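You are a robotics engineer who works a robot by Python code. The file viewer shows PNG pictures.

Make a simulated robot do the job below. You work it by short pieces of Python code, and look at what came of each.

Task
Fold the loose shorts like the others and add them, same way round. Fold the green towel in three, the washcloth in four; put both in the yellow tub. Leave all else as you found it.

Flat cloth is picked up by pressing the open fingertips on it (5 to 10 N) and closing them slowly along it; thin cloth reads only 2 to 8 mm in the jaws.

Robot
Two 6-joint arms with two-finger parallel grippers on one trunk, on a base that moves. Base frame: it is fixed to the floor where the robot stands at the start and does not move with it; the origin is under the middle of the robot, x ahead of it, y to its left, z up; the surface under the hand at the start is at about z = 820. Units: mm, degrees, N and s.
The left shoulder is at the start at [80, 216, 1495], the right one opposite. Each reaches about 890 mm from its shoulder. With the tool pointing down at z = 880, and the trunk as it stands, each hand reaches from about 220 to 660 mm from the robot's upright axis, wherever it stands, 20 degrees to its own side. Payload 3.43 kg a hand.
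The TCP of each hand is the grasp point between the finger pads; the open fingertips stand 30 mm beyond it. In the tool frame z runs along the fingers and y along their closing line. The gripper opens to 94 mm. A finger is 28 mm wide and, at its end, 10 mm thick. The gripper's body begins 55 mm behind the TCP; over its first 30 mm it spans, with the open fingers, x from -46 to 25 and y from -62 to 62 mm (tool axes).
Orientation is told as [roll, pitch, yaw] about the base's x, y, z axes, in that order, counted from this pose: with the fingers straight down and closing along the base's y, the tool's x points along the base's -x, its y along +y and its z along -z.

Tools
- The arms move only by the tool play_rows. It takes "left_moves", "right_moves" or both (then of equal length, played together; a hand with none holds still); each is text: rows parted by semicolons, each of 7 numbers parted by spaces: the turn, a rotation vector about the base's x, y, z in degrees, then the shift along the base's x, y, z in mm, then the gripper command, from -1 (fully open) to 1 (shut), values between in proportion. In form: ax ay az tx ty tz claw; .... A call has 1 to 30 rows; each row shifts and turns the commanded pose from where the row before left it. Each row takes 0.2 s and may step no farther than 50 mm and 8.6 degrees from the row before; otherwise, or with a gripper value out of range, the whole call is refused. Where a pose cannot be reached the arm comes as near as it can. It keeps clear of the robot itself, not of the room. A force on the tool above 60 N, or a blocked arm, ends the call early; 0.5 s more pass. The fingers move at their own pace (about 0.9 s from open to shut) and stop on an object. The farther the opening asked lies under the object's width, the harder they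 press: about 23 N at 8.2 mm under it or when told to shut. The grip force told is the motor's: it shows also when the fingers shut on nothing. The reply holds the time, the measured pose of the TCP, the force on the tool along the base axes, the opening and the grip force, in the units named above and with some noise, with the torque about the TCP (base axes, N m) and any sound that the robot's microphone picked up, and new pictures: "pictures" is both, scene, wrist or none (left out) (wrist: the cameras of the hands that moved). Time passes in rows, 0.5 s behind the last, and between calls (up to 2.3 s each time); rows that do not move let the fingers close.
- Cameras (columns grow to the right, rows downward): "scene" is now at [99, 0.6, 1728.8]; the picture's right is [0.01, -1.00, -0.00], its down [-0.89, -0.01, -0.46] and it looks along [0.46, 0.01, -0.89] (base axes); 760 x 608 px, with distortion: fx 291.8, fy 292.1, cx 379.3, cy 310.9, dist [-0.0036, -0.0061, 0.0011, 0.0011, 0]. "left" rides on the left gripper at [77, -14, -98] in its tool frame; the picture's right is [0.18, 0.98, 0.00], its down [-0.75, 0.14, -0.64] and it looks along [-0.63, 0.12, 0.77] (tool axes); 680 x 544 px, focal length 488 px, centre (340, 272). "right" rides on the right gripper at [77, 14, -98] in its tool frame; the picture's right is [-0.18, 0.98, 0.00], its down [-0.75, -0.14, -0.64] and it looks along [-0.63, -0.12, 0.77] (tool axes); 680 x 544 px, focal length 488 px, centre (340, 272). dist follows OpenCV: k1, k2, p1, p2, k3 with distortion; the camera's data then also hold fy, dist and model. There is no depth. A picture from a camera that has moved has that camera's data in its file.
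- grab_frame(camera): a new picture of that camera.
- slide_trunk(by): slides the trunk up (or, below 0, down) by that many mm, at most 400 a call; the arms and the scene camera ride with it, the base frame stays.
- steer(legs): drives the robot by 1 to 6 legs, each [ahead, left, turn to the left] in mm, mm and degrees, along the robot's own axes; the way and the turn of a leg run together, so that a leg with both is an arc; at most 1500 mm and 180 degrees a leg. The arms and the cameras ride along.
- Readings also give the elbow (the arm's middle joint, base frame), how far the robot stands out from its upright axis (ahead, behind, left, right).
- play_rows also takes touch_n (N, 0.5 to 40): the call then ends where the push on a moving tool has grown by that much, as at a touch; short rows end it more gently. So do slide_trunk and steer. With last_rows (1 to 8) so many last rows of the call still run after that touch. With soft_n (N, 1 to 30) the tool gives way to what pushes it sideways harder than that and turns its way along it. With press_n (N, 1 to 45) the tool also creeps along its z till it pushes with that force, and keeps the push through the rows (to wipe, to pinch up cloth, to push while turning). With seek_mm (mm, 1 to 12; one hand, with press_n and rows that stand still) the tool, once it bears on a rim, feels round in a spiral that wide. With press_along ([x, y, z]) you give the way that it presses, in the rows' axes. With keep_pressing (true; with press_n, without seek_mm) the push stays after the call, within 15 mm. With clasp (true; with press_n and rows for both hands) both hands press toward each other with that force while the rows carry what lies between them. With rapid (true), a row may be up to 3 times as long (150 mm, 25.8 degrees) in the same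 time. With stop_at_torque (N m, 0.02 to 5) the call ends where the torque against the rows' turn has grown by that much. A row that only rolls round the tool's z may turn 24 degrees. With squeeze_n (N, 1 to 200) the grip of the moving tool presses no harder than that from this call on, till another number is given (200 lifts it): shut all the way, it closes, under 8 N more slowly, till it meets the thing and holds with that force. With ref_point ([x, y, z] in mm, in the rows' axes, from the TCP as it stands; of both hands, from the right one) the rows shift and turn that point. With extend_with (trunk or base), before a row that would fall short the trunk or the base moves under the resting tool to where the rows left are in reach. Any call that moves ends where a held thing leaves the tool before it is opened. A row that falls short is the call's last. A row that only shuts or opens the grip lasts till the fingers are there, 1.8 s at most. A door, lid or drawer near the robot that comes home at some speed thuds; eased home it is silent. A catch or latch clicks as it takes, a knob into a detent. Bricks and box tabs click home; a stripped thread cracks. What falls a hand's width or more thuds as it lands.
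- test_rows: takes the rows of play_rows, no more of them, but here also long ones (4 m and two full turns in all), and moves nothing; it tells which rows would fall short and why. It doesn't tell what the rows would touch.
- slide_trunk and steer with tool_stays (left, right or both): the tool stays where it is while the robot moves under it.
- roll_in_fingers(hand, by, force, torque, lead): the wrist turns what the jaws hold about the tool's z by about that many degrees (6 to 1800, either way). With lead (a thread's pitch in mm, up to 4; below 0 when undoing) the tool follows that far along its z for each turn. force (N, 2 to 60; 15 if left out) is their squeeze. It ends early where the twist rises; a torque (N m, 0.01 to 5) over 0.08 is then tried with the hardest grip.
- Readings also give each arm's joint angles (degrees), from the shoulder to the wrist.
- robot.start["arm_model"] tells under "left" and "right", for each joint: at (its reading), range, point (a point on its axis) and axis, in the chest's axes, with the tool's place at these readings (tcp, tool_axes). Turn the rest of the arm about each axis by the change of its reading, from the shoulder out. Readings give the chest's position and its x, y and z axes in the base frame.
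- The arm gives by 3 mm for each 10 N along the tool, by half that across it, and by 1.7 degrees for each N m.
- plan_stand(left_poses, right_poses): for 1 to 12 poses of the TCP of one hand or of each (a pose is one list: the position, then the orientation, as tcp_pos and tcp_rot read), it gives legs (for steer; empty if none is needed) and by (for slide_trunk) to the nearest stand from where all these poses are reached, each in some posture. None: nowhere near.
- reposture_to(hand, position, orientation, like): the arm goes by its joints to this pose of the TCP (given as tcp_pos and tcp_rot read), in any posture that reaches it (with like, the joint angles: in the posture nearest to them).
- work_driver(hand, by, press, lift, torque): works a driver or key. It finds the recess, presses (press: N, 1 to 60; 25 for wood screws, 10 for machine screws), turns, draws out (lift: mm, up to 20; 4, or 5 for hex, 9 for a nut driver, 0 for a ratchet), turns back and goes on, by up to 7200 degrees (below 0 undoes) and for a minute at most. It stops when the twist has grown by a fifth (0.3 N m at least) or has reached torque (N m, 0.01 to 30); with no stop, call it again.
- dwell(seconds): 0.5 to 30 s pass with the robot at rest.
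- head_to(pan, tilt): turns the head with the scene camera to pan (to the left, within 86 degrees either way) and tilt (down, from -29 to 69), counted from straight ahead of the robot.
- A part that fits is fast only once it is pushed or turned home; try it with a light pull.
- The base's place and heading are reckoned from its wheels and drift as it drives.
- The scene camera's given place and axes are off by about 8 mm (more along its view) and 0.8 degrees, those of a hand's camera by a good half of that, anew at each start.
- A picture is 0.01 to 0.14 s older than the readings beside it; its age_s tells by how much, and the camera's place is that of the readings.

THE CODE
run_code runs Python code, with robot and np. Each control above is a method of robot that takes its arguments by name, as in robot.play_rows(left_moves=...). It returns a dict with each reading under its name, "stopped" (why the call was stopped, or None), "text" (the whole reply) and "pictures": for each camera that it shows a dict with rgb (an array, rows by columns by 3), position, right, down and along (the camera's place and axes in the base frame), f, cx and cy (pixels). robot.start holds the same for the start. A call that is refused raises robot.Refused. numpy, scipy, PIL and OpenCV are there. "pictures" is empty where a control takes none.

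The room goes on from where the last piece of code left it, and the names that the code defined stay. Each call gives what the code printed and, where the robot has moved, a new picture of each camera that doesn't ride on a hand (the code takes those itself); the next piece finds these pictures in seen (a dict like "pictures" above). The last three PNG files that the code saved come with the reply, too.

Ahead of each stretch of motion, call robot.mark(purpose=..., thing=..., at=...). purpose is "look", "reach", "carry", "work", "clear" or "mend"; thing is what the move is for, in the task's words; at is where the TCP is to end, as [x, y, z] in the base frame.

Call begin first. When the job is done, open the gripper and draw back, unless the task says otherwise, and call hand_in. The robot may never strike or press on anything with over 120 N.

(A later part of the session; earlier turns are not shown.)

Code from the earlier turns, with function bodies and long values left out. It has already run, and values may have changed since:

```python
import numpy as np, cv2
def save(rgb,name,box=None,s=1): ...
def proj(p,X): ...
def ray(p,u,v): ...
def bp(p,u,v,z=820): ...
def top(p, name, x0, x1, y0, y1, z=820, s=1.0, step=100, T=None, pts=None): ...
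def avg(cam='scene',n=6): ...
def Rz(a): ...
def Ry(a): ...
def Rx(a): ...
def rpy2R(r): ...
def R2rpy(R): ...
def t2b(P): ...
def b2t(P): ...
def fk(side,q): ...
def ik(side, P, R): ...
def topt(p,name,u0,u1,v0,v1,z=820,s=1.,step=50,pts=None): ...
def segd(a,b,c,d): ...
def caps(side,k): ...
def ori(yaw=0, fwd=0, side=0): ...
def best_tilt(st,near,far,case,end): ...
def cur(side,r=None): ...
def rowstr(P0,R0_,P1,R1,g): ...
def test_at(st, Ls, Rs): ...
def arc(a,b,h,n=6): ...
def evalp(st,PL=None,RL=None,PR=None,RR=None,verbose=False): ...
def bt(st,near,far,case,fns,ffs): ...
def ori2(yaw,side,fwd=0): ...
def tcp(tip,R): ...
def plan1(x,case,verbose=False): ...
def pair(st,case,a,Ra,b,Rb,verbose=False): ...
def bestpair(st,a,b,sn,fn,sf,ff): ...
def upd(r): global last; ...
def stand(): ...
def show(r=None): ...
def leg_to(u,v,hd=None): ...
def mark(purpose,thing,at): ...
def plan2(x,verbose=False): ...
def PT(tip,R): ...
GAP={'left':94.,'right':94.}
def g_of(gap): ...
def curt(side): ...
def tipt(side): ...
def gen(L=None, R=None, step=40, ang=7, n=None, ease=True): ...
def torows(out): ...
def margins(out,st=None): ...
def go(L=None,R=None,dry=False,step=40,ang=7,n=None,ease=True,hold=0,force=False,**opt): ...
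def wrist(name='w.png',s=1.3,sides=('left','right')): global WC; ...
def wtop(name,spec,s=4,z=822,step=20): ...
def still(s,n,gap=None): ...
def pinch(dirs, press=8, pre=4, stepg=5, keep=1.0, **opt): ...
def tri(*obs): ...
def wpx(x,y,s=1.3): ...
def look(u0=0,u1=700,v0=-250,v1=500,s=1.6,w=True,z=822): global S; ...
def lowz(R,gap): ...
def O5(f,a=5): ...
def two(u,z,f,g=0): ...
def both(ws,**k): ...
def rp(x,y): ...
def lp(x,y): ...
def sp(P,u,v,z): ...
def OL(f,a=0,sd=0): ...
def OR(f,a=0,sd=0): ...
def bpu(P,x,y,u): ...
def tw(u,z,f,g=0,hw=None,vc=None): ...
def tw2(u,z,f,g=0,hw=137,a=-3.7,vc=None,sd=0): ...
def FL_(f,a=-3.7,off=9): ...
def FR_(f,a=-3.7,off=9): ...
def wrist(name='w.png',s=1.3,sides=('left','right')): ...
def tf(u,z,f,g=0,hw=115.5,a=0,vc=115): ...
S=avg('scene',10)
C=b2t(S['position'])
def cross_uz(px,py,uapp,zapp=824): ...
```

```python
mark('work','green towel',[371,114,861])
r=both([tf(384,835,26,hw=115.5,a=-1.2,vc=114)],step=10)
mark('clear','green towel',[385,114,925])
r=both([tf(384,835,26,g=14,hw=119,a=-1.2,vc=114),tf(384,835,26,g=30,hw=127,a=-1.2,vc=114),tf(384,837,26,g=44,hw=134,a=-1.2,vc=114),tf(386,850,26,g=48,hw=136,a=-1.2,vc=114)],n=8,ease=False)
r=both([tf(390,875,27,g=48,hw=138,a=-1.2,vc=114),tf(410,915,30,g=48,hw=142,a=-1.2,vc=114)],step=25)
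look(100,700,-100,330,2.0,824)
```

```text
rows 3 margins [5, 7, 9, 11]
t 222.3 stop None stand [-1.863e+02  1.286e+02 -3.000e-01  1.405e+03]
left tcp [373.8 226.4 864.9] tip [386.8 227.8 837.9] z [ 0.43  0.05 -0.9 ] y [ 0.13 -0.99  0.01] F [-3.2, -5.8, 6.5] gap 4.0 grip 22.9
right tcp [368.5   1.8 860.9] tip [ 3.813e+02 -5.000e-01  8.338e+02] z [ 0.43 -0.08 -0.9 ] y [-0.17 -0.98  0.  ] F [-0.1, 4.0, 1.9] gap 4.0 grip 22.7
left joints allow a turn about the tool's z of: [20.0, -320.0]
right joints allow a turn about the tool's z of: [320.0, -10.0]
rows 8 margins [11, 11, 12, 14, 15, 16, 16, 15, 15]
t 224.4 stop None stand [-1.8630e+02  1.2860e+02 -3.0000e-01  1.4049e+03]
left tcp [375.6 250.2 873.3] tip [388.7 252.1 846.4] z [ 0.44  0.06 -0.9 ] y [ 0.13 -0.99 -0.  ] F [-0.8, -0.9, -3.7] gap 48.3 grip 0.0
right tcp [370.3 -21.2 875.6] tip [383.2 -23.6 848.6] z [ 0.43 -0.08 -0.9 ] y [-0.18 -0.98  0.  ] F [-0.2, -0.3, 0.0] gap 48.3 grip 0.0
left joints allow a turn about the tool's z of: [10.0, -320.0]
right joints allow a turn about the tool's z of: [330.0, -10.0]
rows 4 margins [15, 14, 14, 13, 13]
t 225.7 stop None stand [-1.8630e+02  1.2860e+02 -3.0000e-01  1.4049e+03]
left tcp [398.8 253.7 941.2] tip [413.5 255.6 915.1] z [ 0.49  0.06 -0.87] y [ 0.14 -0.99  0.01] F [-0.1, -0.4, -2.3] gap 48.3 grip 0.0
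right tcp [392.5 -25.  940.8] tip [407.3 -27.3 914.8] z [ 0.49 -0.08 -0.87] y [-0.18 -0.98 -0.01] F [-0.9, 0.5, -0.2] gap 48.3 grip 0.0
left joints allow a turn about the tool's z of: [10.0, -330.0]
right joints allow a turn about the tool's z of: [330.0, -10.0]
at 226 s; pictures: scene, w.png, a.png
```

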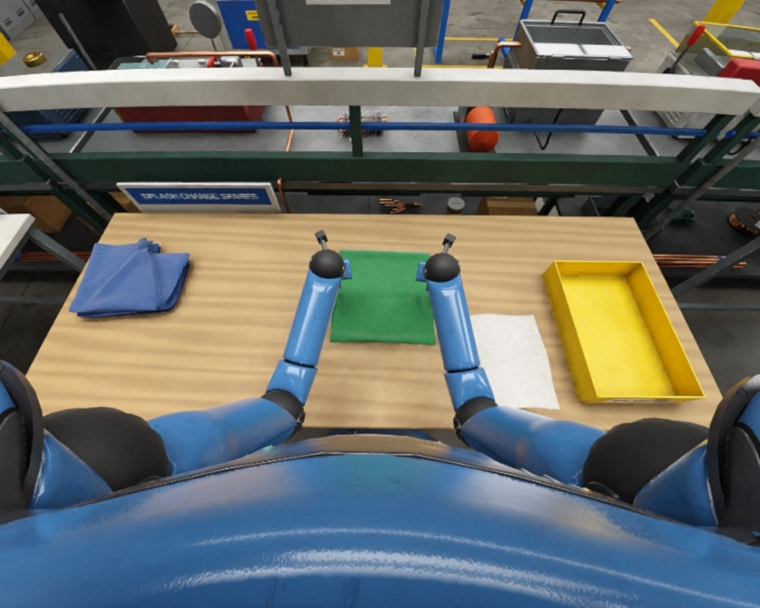

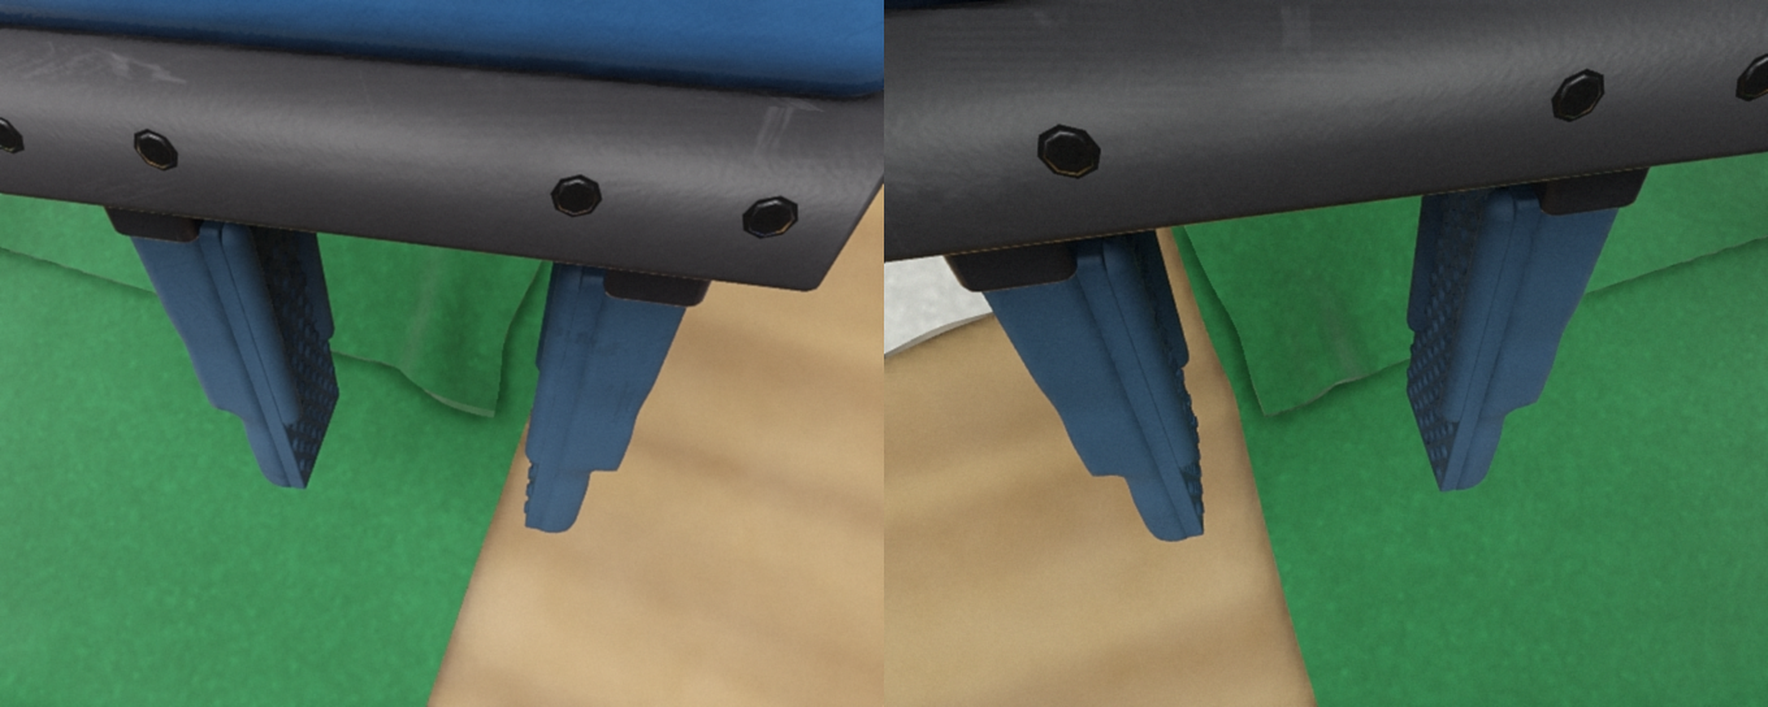

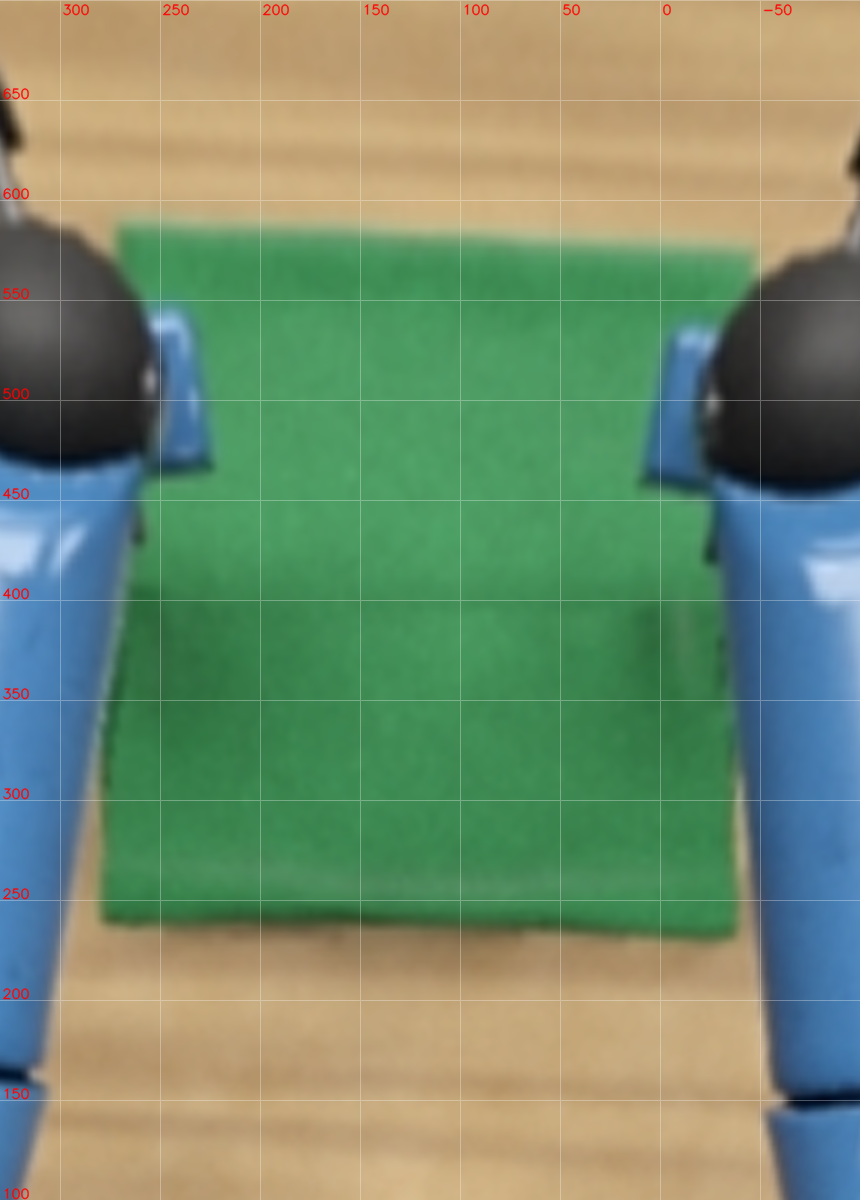

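```python
def ev(st,w,verbose=False):
    (tl,Rl,_),(tr,Rr,_)=w
    return evalp(st,tl-Rl[:,2]*30,Rl,tr-Rr[:,2]*30,Rr,verbose)
st0=stand()
for zs in (1250,1280,1310,1340,1370,1405):
    st=[st0[0],st0[1],st0[2],zs]
    print(zs,[round(ev(st,w)) for w in (tw2(565,900,26,a=-2,vc=113),tw2(565,828,26,a=-2,vc=113),tw2(565,828,18,a=-2,vc=113),tw2(565,828,10,a=-2,vc=113),tw2(410,975,50,a=-2,vc=116),tw2(300,900,60,a=-2,vc=118),tw2(245,850,60,a=-2,vc=118),tw2(200,870,60,a=-2,vc=118))])
wtop('t.png',dict(left=(390,250,70),right=(385,-20,70)),z=829)
```

```text
1250 [24, 26, 20, 7, 6, 9, 11, 4]
1280 [26, 26, 16, 2, 14, 13, 16, 10]
1310 [26, 21, 10, -3, 23, 18, 22, 15]
1340 [26, 15, 4, -9, 23, 22, 23, 20]
1370 [24, 7, -3, -15, 22, 22, 23, 23]
1405 [16, -2, -11, -23, 22, 22, 23, 23]
at 226 s; pictures: t.png
```

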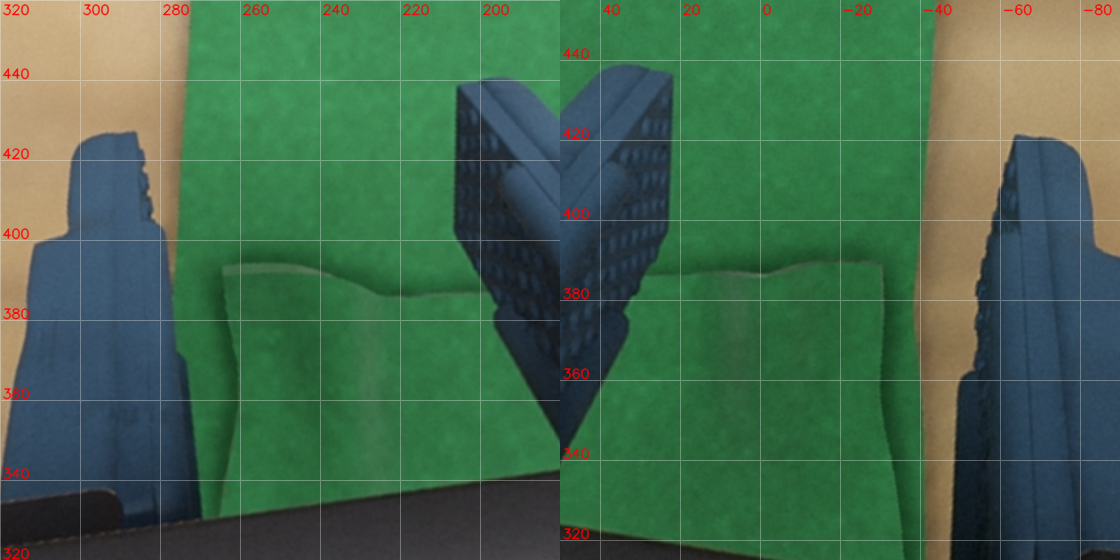

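```python
mark('reach','green towel',[540,113,962])
r=both([tw2(548,935,24,g=48,hw=146,a=-2.3,vc=113)],step=25,ang=8)
look(100,700,-100,330,2.0,824)
```

```text
rows 12 margins [13, 17, 20, 20, 21, 22, 23, 25, 25, 26, 26, 26, 26]
t 228.6 stop None stand [-1.863e+02  1.286e+02 -3.000e-01  1.405e+03]
left tcp [541.4 259.7 962.6] tip [553.7 259.3 935.2] z [ 0.41 -0.01 -0.91] y [ 0.91 -0.03  0.41] F [-1.0, 0.0, -1.0] gap 48.3 grip 0.1
right tcp [530.2 -32.8 962.5] tip [542.4 -33.2 935.1] z [ 0.41 -0.02 -0.91] y [-0.91  0.04 -0.41] F [-0.2, 0.6, 1.9] gap 48.3 grip 0.1
left joints allow a turn about the tool's z of: [80.0, -250.0]
right joints allow a turn about the tool's z of: [250.0, -90.0]
at 229 s; pictures: scene, w.png, a.png
```

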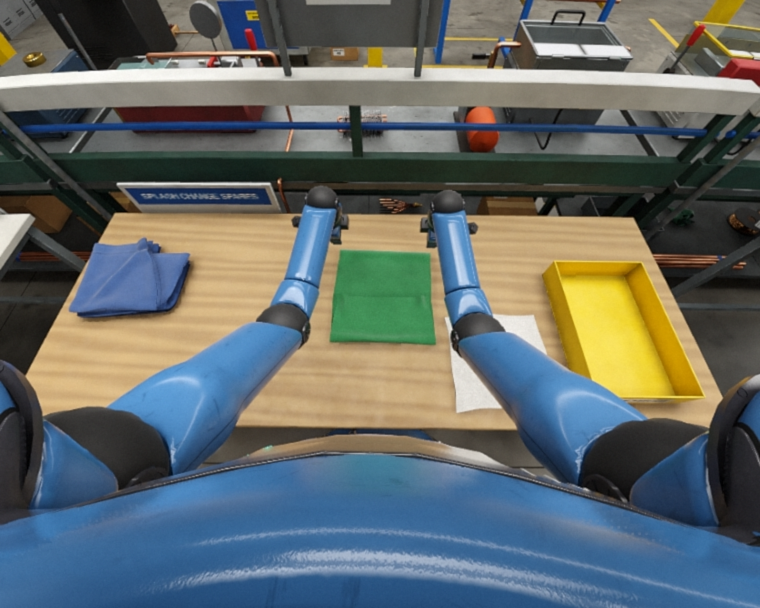

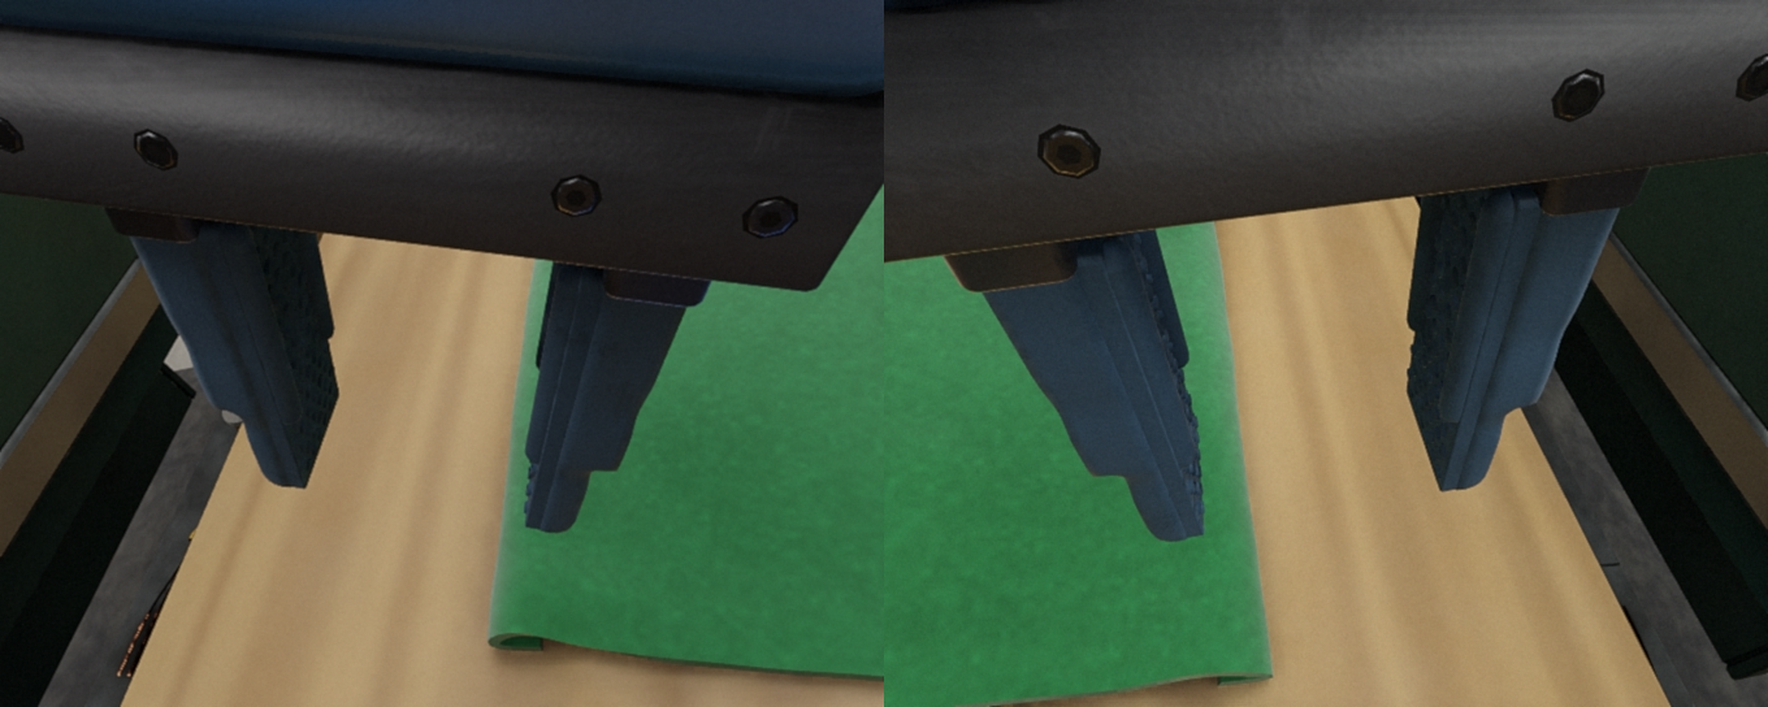

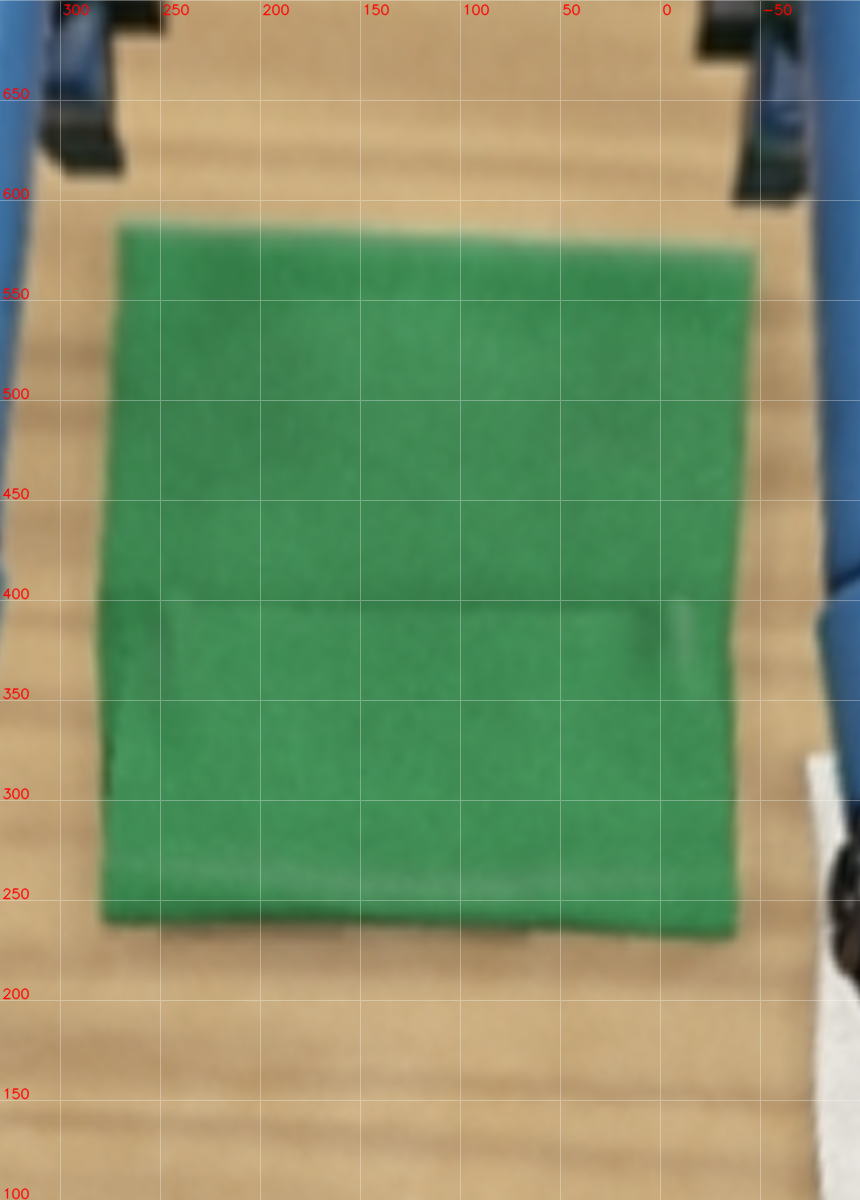

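```python
L=np.rot90(WC['left']['rgb'],2); Rr=np.rot90(WC['right']['rgb'],2)
save(np.vstack([cv2.resize(L[460:544,350:560],None,fx=6,fy=6,interpolation=cv2.INTER_CUBIC),cv2.resize(Rr[460:544,120:330],None,fx=6,fy=6,interpolation=cv2.INTER_CUBIC)]),'z.png')
for px,z in [((489,641),828),((543,650),821),((520,632),836),((880,681),822),((1273,676),832),((1218,685),821),((1000,704),824),((535,262),830),((1214,225),830)]:
    print(px,b2t(bp(*wpx(*px),z)).round())
st0=stand()
for zs in (1250,1280,1310,1340,1370,1405):
    st=[st0[0],st0[1],st0[2],zs]
    print(zs,[round(ev(st,w)) for w in (tf(530,828,22,hw=110,a=-2),tf(530,828,14,hw=125,a=-2),tf(530,828,8,hw=125,a=-2),tf(450,828,14,hw=110,a=-2),tf(400,975,50,a=-2),tf(300,900,64,a=-2),tf(245,860,65,a=-2),tf(190,880,62,a=-2))])
```

```text
(489, 641) [577. 265. 828.]
(543, 650) [560. 265. 821.]
(520, 632) [563. 264. 836.]
(880, 681) [463. 272. 822.]
(1273, 676) [570. -53. 832.]
(1218, 685) [554. -51. 821.]
(1000, 704) [488. -49. 824.]
(535, 262) [571.  67. 830.]
(1214, 225) [579. 191. 830.]
1250 [9, 9, 9, 9, 6, 11, 11, 5]
1280 [9, 10, 9, 9, 11, 11, 11, 10]
1310 [9, 10, 7, 9, 11, 11, 11, 11]
1340 [9, 11, 1, 9, 11, 11, 11, 11]
1370 [9, 4, -5, 9, 11, 11, 11, 11]
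1405 [5, -4, -13, 9, 11, 11, 11, 11]
at 229 s; pictures: z.png
```

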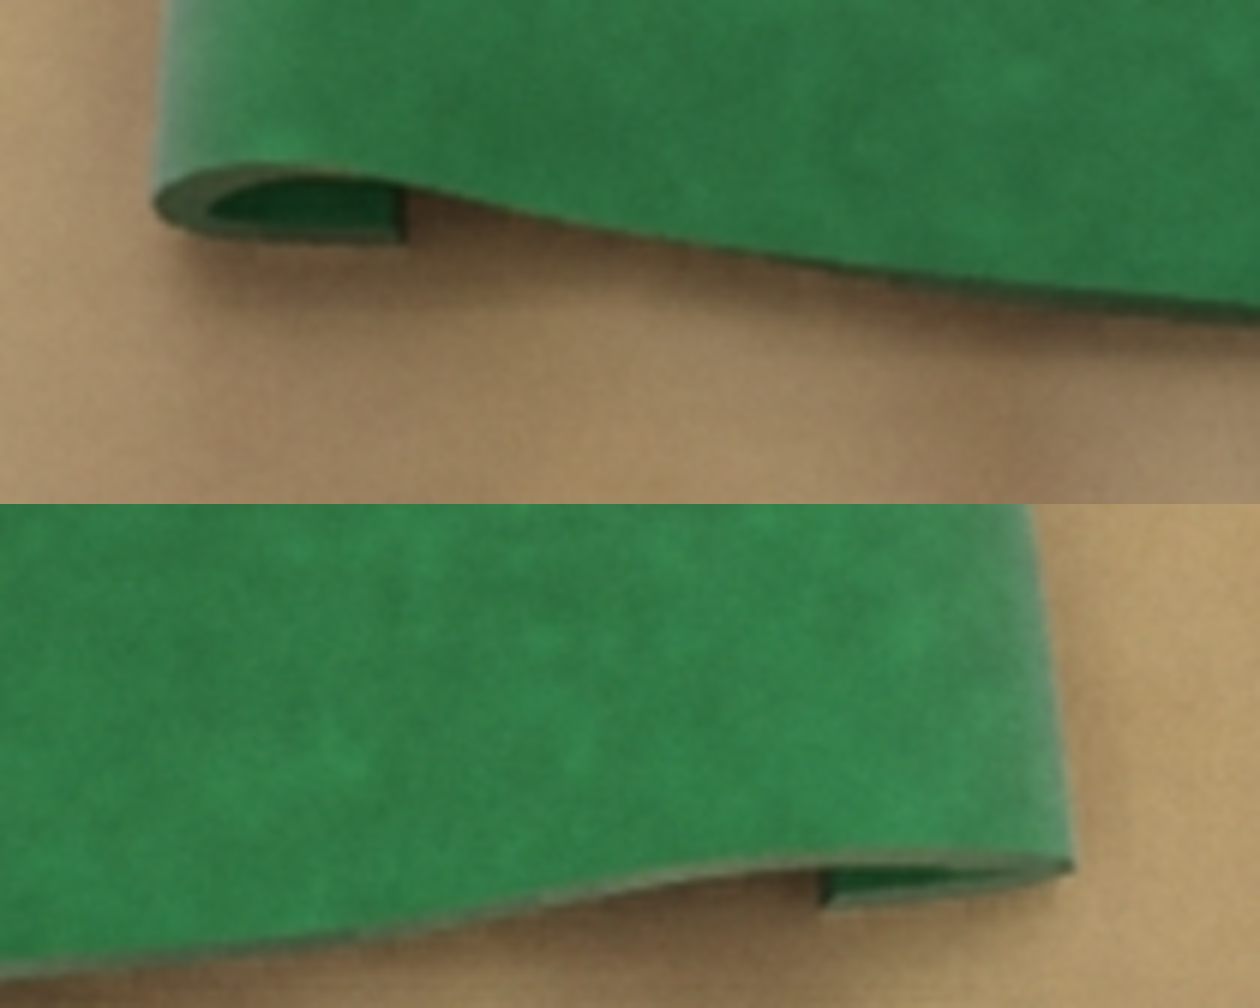

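```python
mark('reach','green towel',[511,110,858])
r=both([tf(518,940,14,g=48,hw=108,a=-2.3,vc=110)],step=25,ang=8.3)
r=upd(robot.slide_trunk(by=-95)); show()
r=both([tf(518,831,14,g=48,hw=108,a=-2.3,vc=110)],step=10)
wrist()
```

```text
rows 12 margins [26, 26, 26, 26, 25, 22, 19, 17, 15, 13, 11, 10, 9]
t 231.5 stop None stand [-1.863e+02  1.286e+02 -3.000e-01  1.405e+03]
left tcp [515.4 216.3 969. ] tip [522.5 218.3 939.9] z [ 0.24  0.06 -0.97] y [ 0.11 -0.99 -0.04] F [2.0, 0.5, -0.8] gap 48.3 grip 0.1
right tcp [506.4   4.2 969.2] tip [513.4   1.8 940.1] z [ 0.23 -0.08 -0.97] y [-0.19 -0.98  0.04] F [-1.7, -0.9, 0.8] gap 48.3 grip 0.0
left joints allow a turn about the tool's z of: [10.0, -330.0]
right joints allow a turn about the tool's z of: [330.0, -10.0]
t 233.2 stop None stand [-1.8620e+02  1.2860e+02 -3.0000e-01  1.3108e+03]
left tcp [515.4 216.1 874.9] tip [522.6 218.  845.8] z [ 0.24  0.06 -0.97] y [ 0.11 -0.99 -0.04] F [-0.8, -0.1, -2.1] gap 48.3 grip 0.1
right tcp [506.7   4.8 875.1] tip [513.8   2.3 846. ] z [ 0.24 -0.08 -0.97] y [-0.19 -0.98  0.04] F [0.2, 0.1, 0.1] gap 48.3 grip 0.1
rows 2 margins [8, 8, 9]
t 234.0 stop None stand [-1.8630e+02  1.2860e+02 -3.0000e-01  1.3108e+03]
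left tcp [515.2 216.2 859.1] tip [522.3 217.9 830. ] z [ 0.24  0.06 -0.97] y [ 0.11 -0.99 -0.03] F [-0.3, -0.8, 1.3] gap 48.3 grip 0.2
right tcp [506.    4.2 859.5] tip [513.1   1.7 830.4] z [ 0.24 -0.08 -0.97] y [-0.2  -0.98  0.04] F [0.8, -1.0, 0.4] gap 48.3 grip 0.0
left joints allow a turn about the tool's z of: [10.0, -330.0]
right joints allow a turn about the tool's z of: [330.0, -10.0]
at 234 s; pictures: scene, w.png
```

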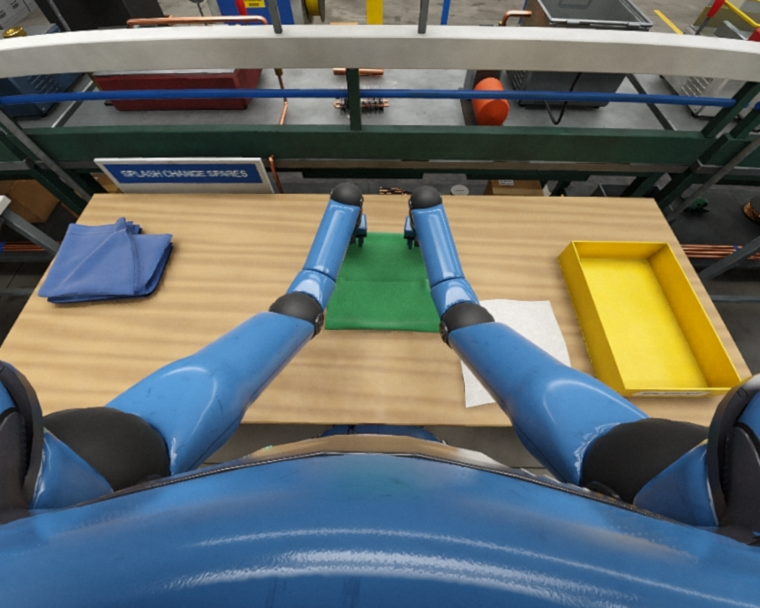

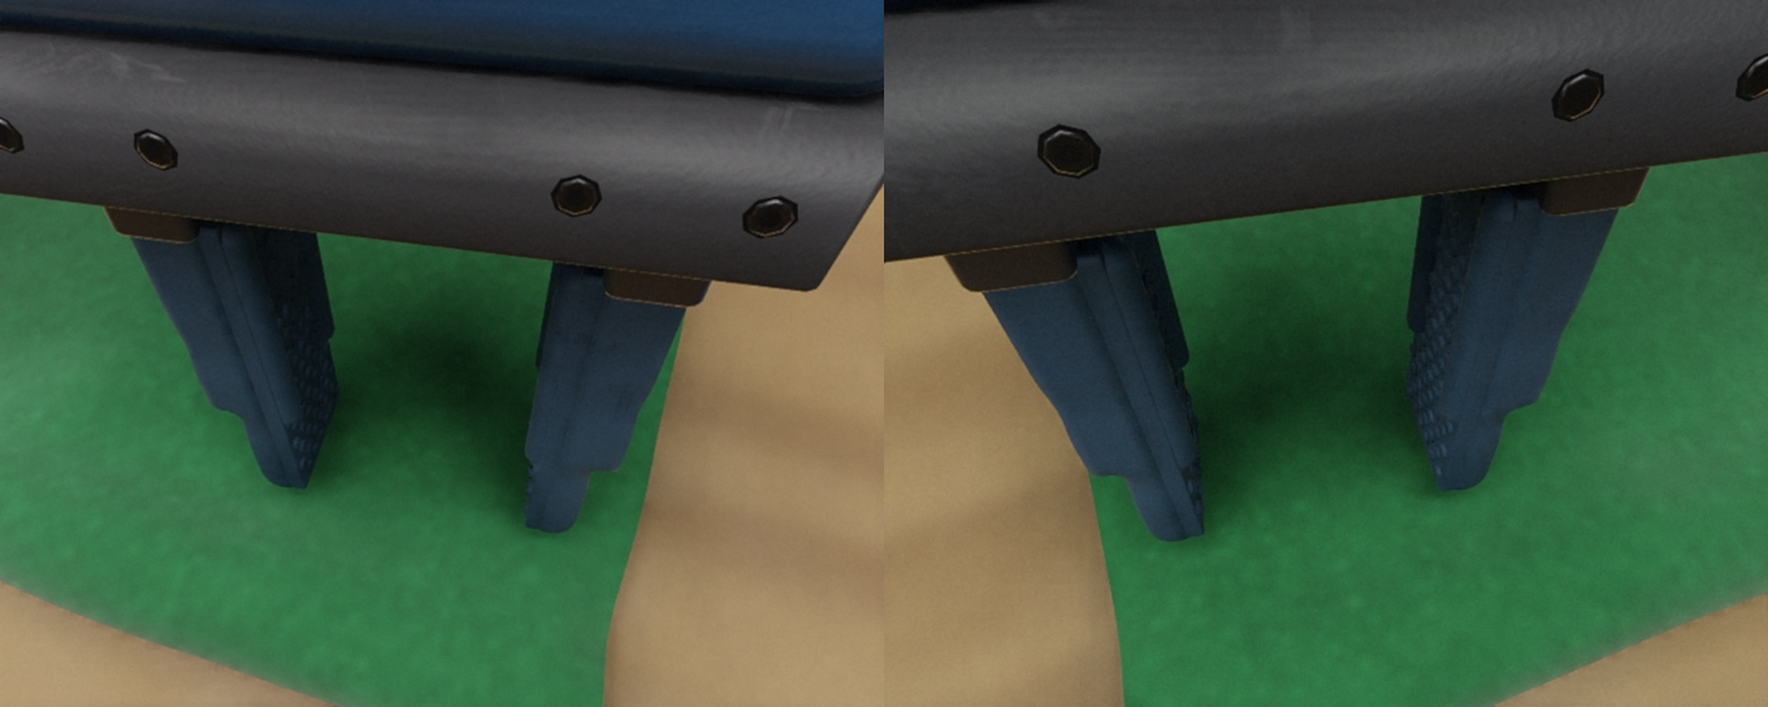

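```python
def vb(d): return t2b(np.array(d,float))-t2b(np.zeros(3))
def slide(d,n,press,pre=3,post=1,sides=('left','right'),**o):
    s=vb(d)/n; kw={}
    for c in sides:
        g=g_of(GAP[c]); kw[c+'_moves']=';'.join(['0 0 0 0 0 0 %.3f'%g]*pre+['0 0 0 %.2f %.2f 0 %.3f'%(s[0],s[1],g)]*n+['0 0 0 0 0 0 %.3f'%g]*post)
    r=upd(robot.play_rows(**kw,press_n=press,press_along=[0,0,-1],**o)); show(); return r
mark('work','green towel',[451,112,856])
r=slide([-60,2.6,0],8,4)
look(100,700,-100,330,2.0,824)
```

```text
t 236.7 stop None stand [-1.8630e+02  1.2860e+02 -3.0000e-01  1.3108e+03]
left tcp [455.3 218.8 856.5] tip [462.7 220.3 827.5] z [ 0.25  0.05 -0.97] y [ 0.11 -0.99 -0.02] F [3.0, -1.2, 2.6] gap 47.5 grip 0.1
right tcp [447.    6.6 856.6] tip [454.1   4.4 827.5] z [ 0.24 -0.08 -0.97] y [-0.19 -0.98  0.03] F [0.2, -1.3, 5.9] gap 48.3 grip 0.0
left joints allow a turn about the tool's z of: [10.0, -330.0]
right joints allow a turn about the tool's z of: [330.0, -10.0]
at 237 s; pictures: scene, w.png, a.png
```

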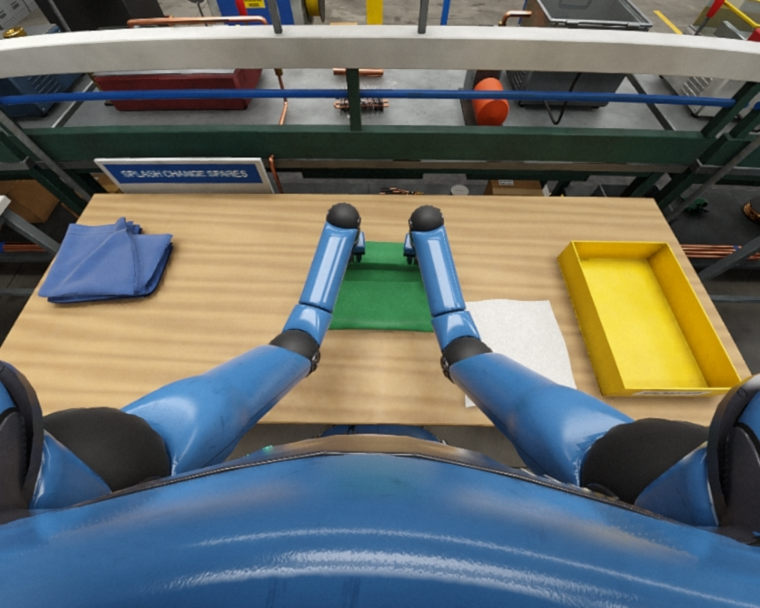

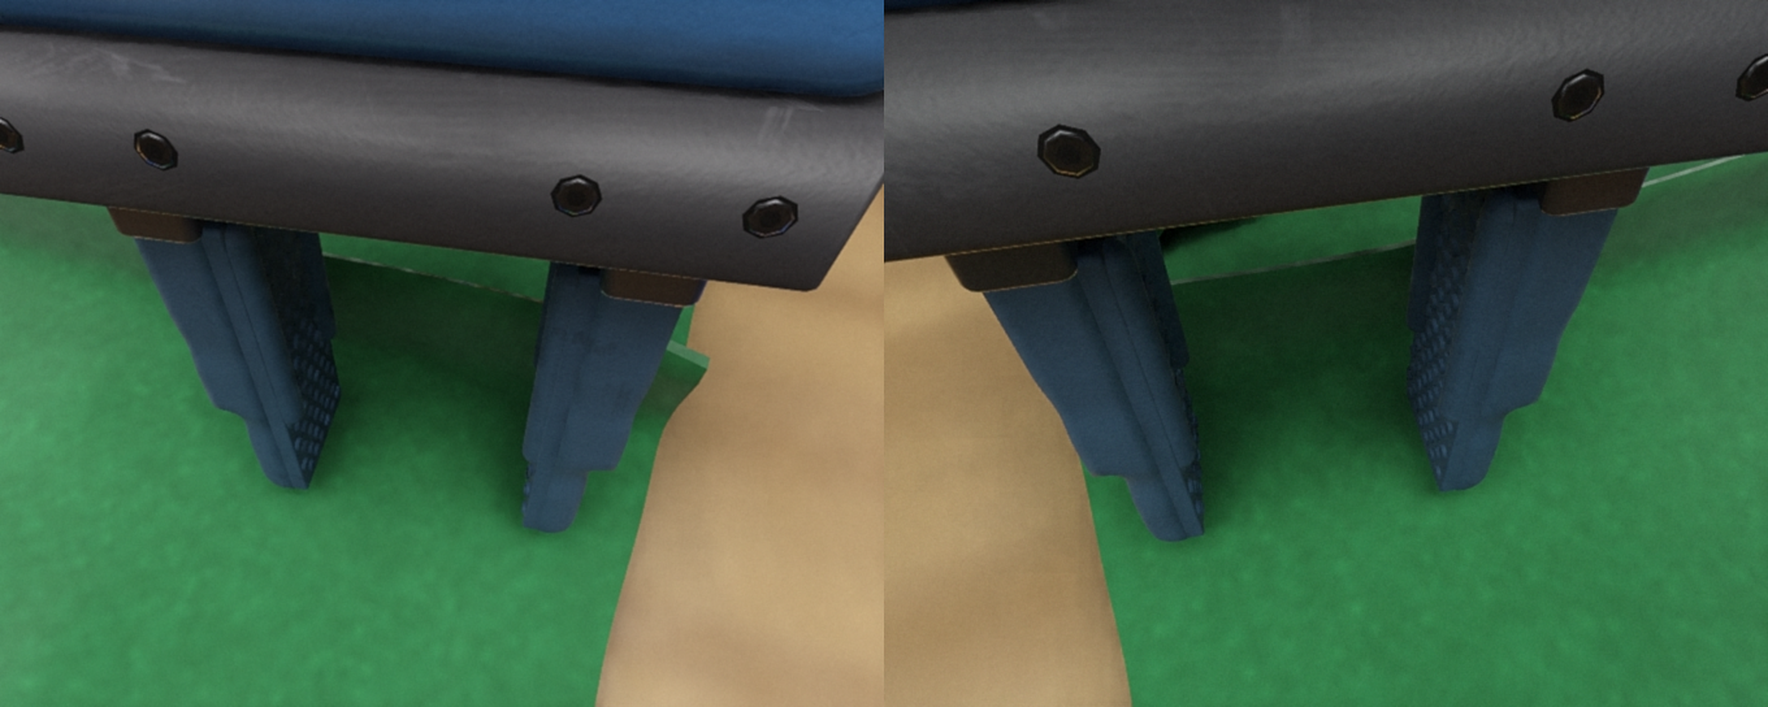

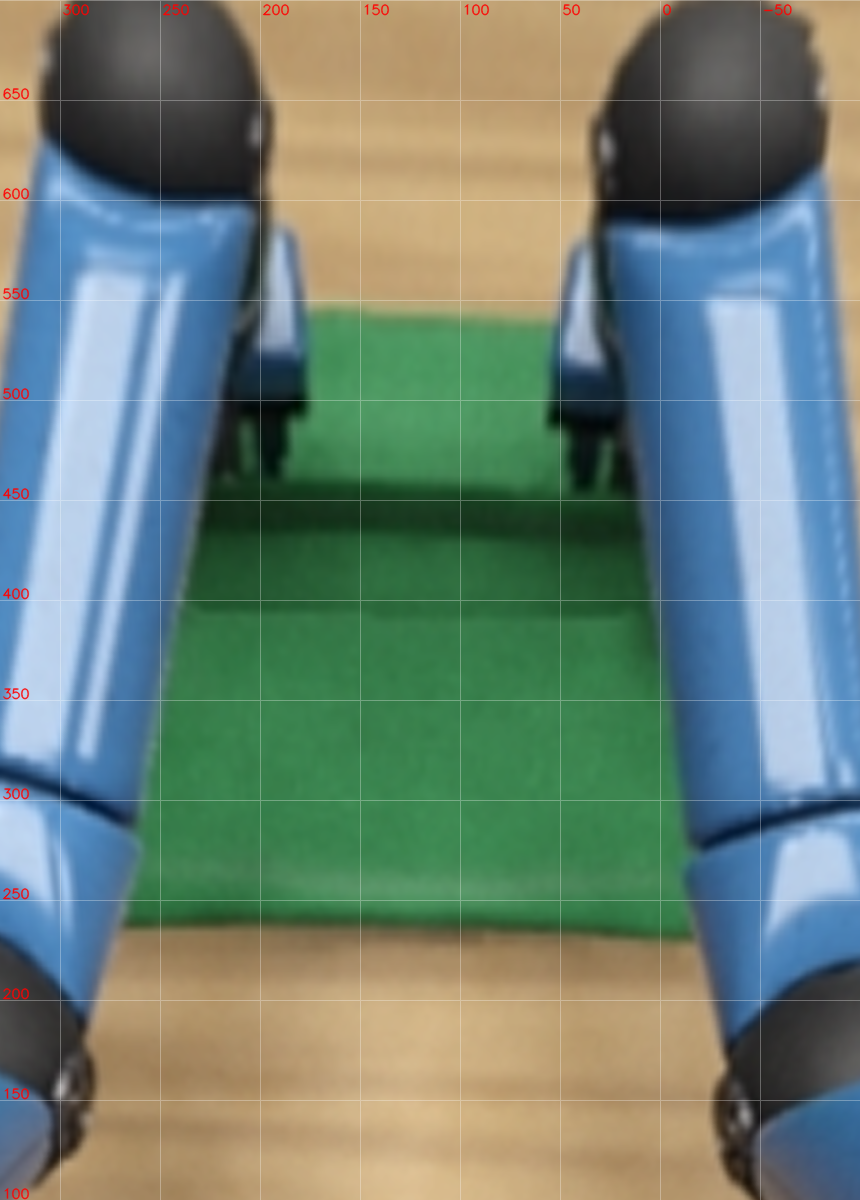

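```python
L=np.rot90(WC['left']['rgb'],2); Rr=np.rot90(WC['right']['rgb'],2)
g=lambda im:(255*(im/255.)**0.65).astype(np.uint8)
save(np.vstack([cv2.resize(g(L[150:350,230:580]),None,fx=4,fy=4,interpolation=cv2.INTER_CUBIC),cv2.resize(g(Rr[100:300,180:530]),None,fx=4,fy=4,interpolation=cv2.INTER_CUBIC)]),'z.png')
S=avg('scene',6)
save(cv2.resize(g(S['rgb'][225:345,310:460]),None,fx=8,fy=8,interpolation=cv2.INTER_CUBIC),'s.png')
C=b2t(S['position'])
for px in [(325,258),(540,300),(700,358),(1175,285),(1412,246),(1700,168)]: print(px,cross_uz(*px,457),cross_uz(*px,437))
```

```text
(325, 258) [433.8 189.6 854.9] [425.3 183.3 840.2]
(540, 300) [432.3 236.7 856.8] [423.7 236.4 842.4]
(700, 358) [434.7 270.2 853.7] [426.3 274.2 838.8]
(1175, 285) [425.  -10.8 866.5] [416. -11. 853.]
(1412, 246) [429.4  37.8 860.8] [420.8  44.  846.4]
(1700, 168) [431.4 110.6 858. ] [423.1 126.4 843.2]
at 237 s; pictures: z.png, s.png
```

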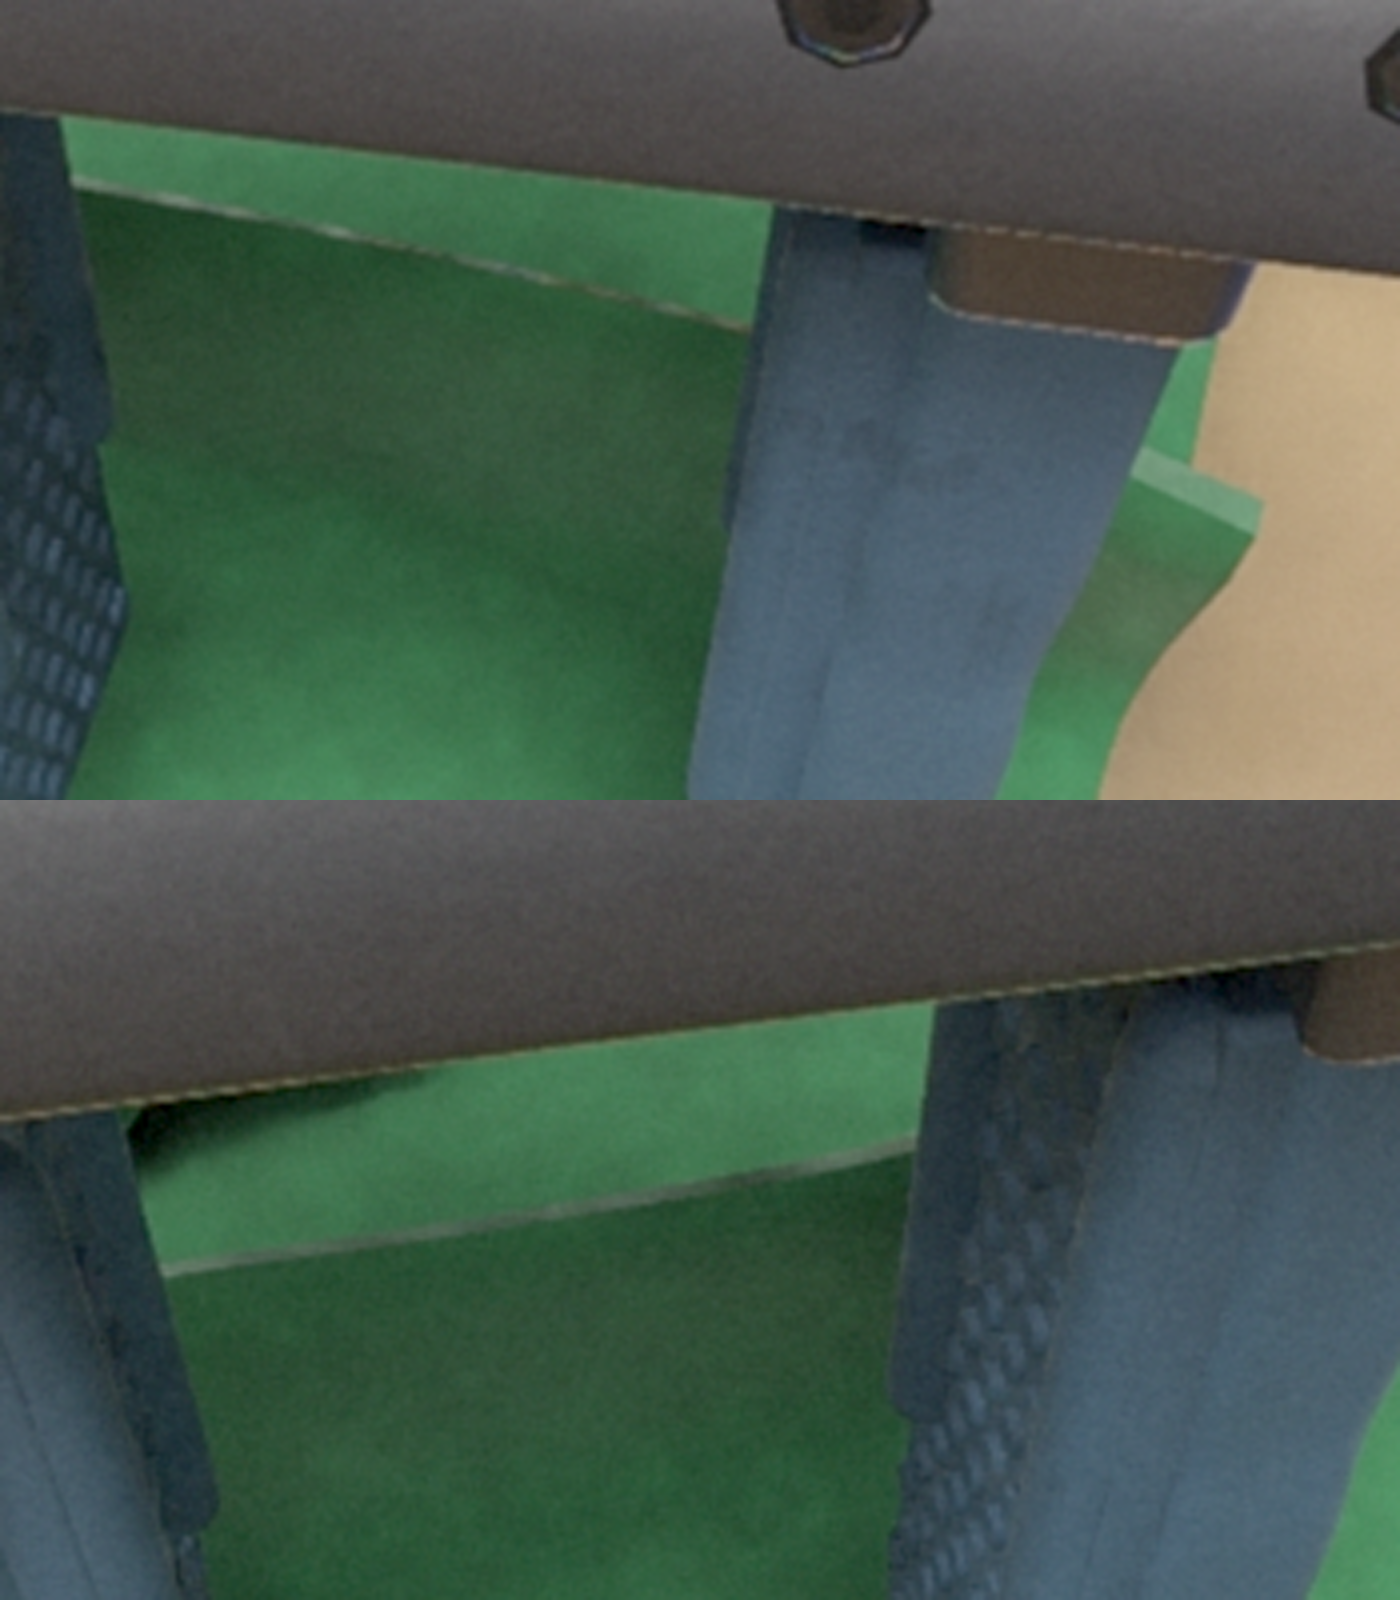

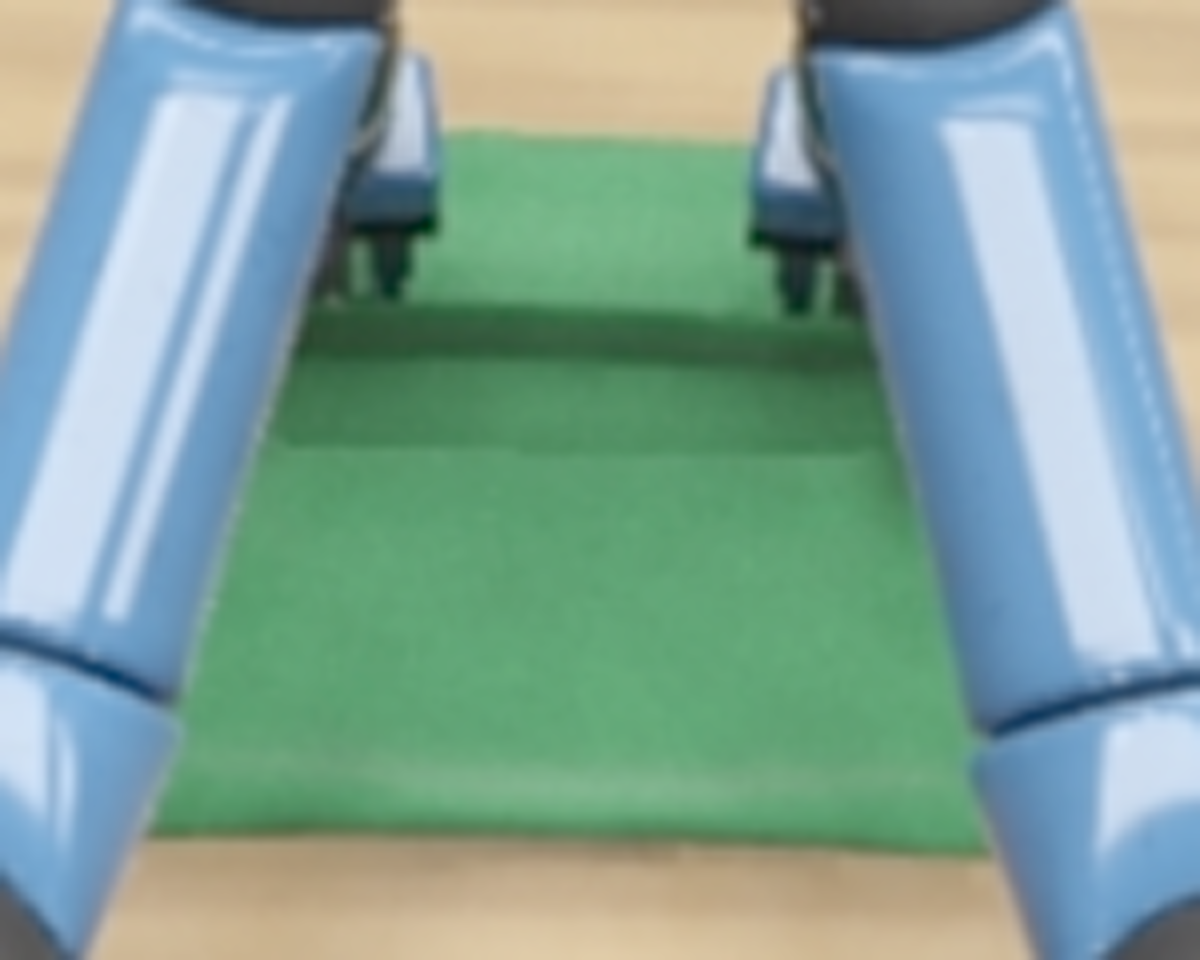

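```python
mark('reach','green towel',[525,111,870])
r=both([tf(462,846,14,g=46,hw=110,a=-2.3,vc=112),tf(505,850,12,g=42,hw=126,a=-2.4,vc=111),tf(528,841,10,g=40,hw=132,a=-2.5,vc=110)],step=20)
look(100,700,-100,330,2.0,824)
wtop('t.png',dict(left=(520,240,70),right=(510,-20,70)),z=824)
```

```text
rows 6 margins [9, 9, 10, 11, 10, 9, 9]
t 238.7 stop None stand [-1.8630e+02  1.2860e+02 -3.0000e-01  1.3108e+03]
left tcp [527.9 240.8 867.6] tip [532.7 242.7 838.1] z [ 0.16  0.06 -0.98] y [ 0.1  -0.99 -0.05] F [-1.2, -2.1, -0.5] gap 40.3 grip 0.2
right tcp [516.9 -18.8 869.2] tip [521.8 -21.3 839.7] z [ 0.16 -0.08 -0.98] y [-0.19 -0.98  0.05] F [0.2, 0.4, 0.6] gap 39.3 grip 0.1
left joints allow a turn about the tool's z of: [10.0, -330.0]
right joints allow a turn about the tool's z of: [330.0, -10.0]
at 239 s; pictures: scene, w.png, a.png, t.png
```

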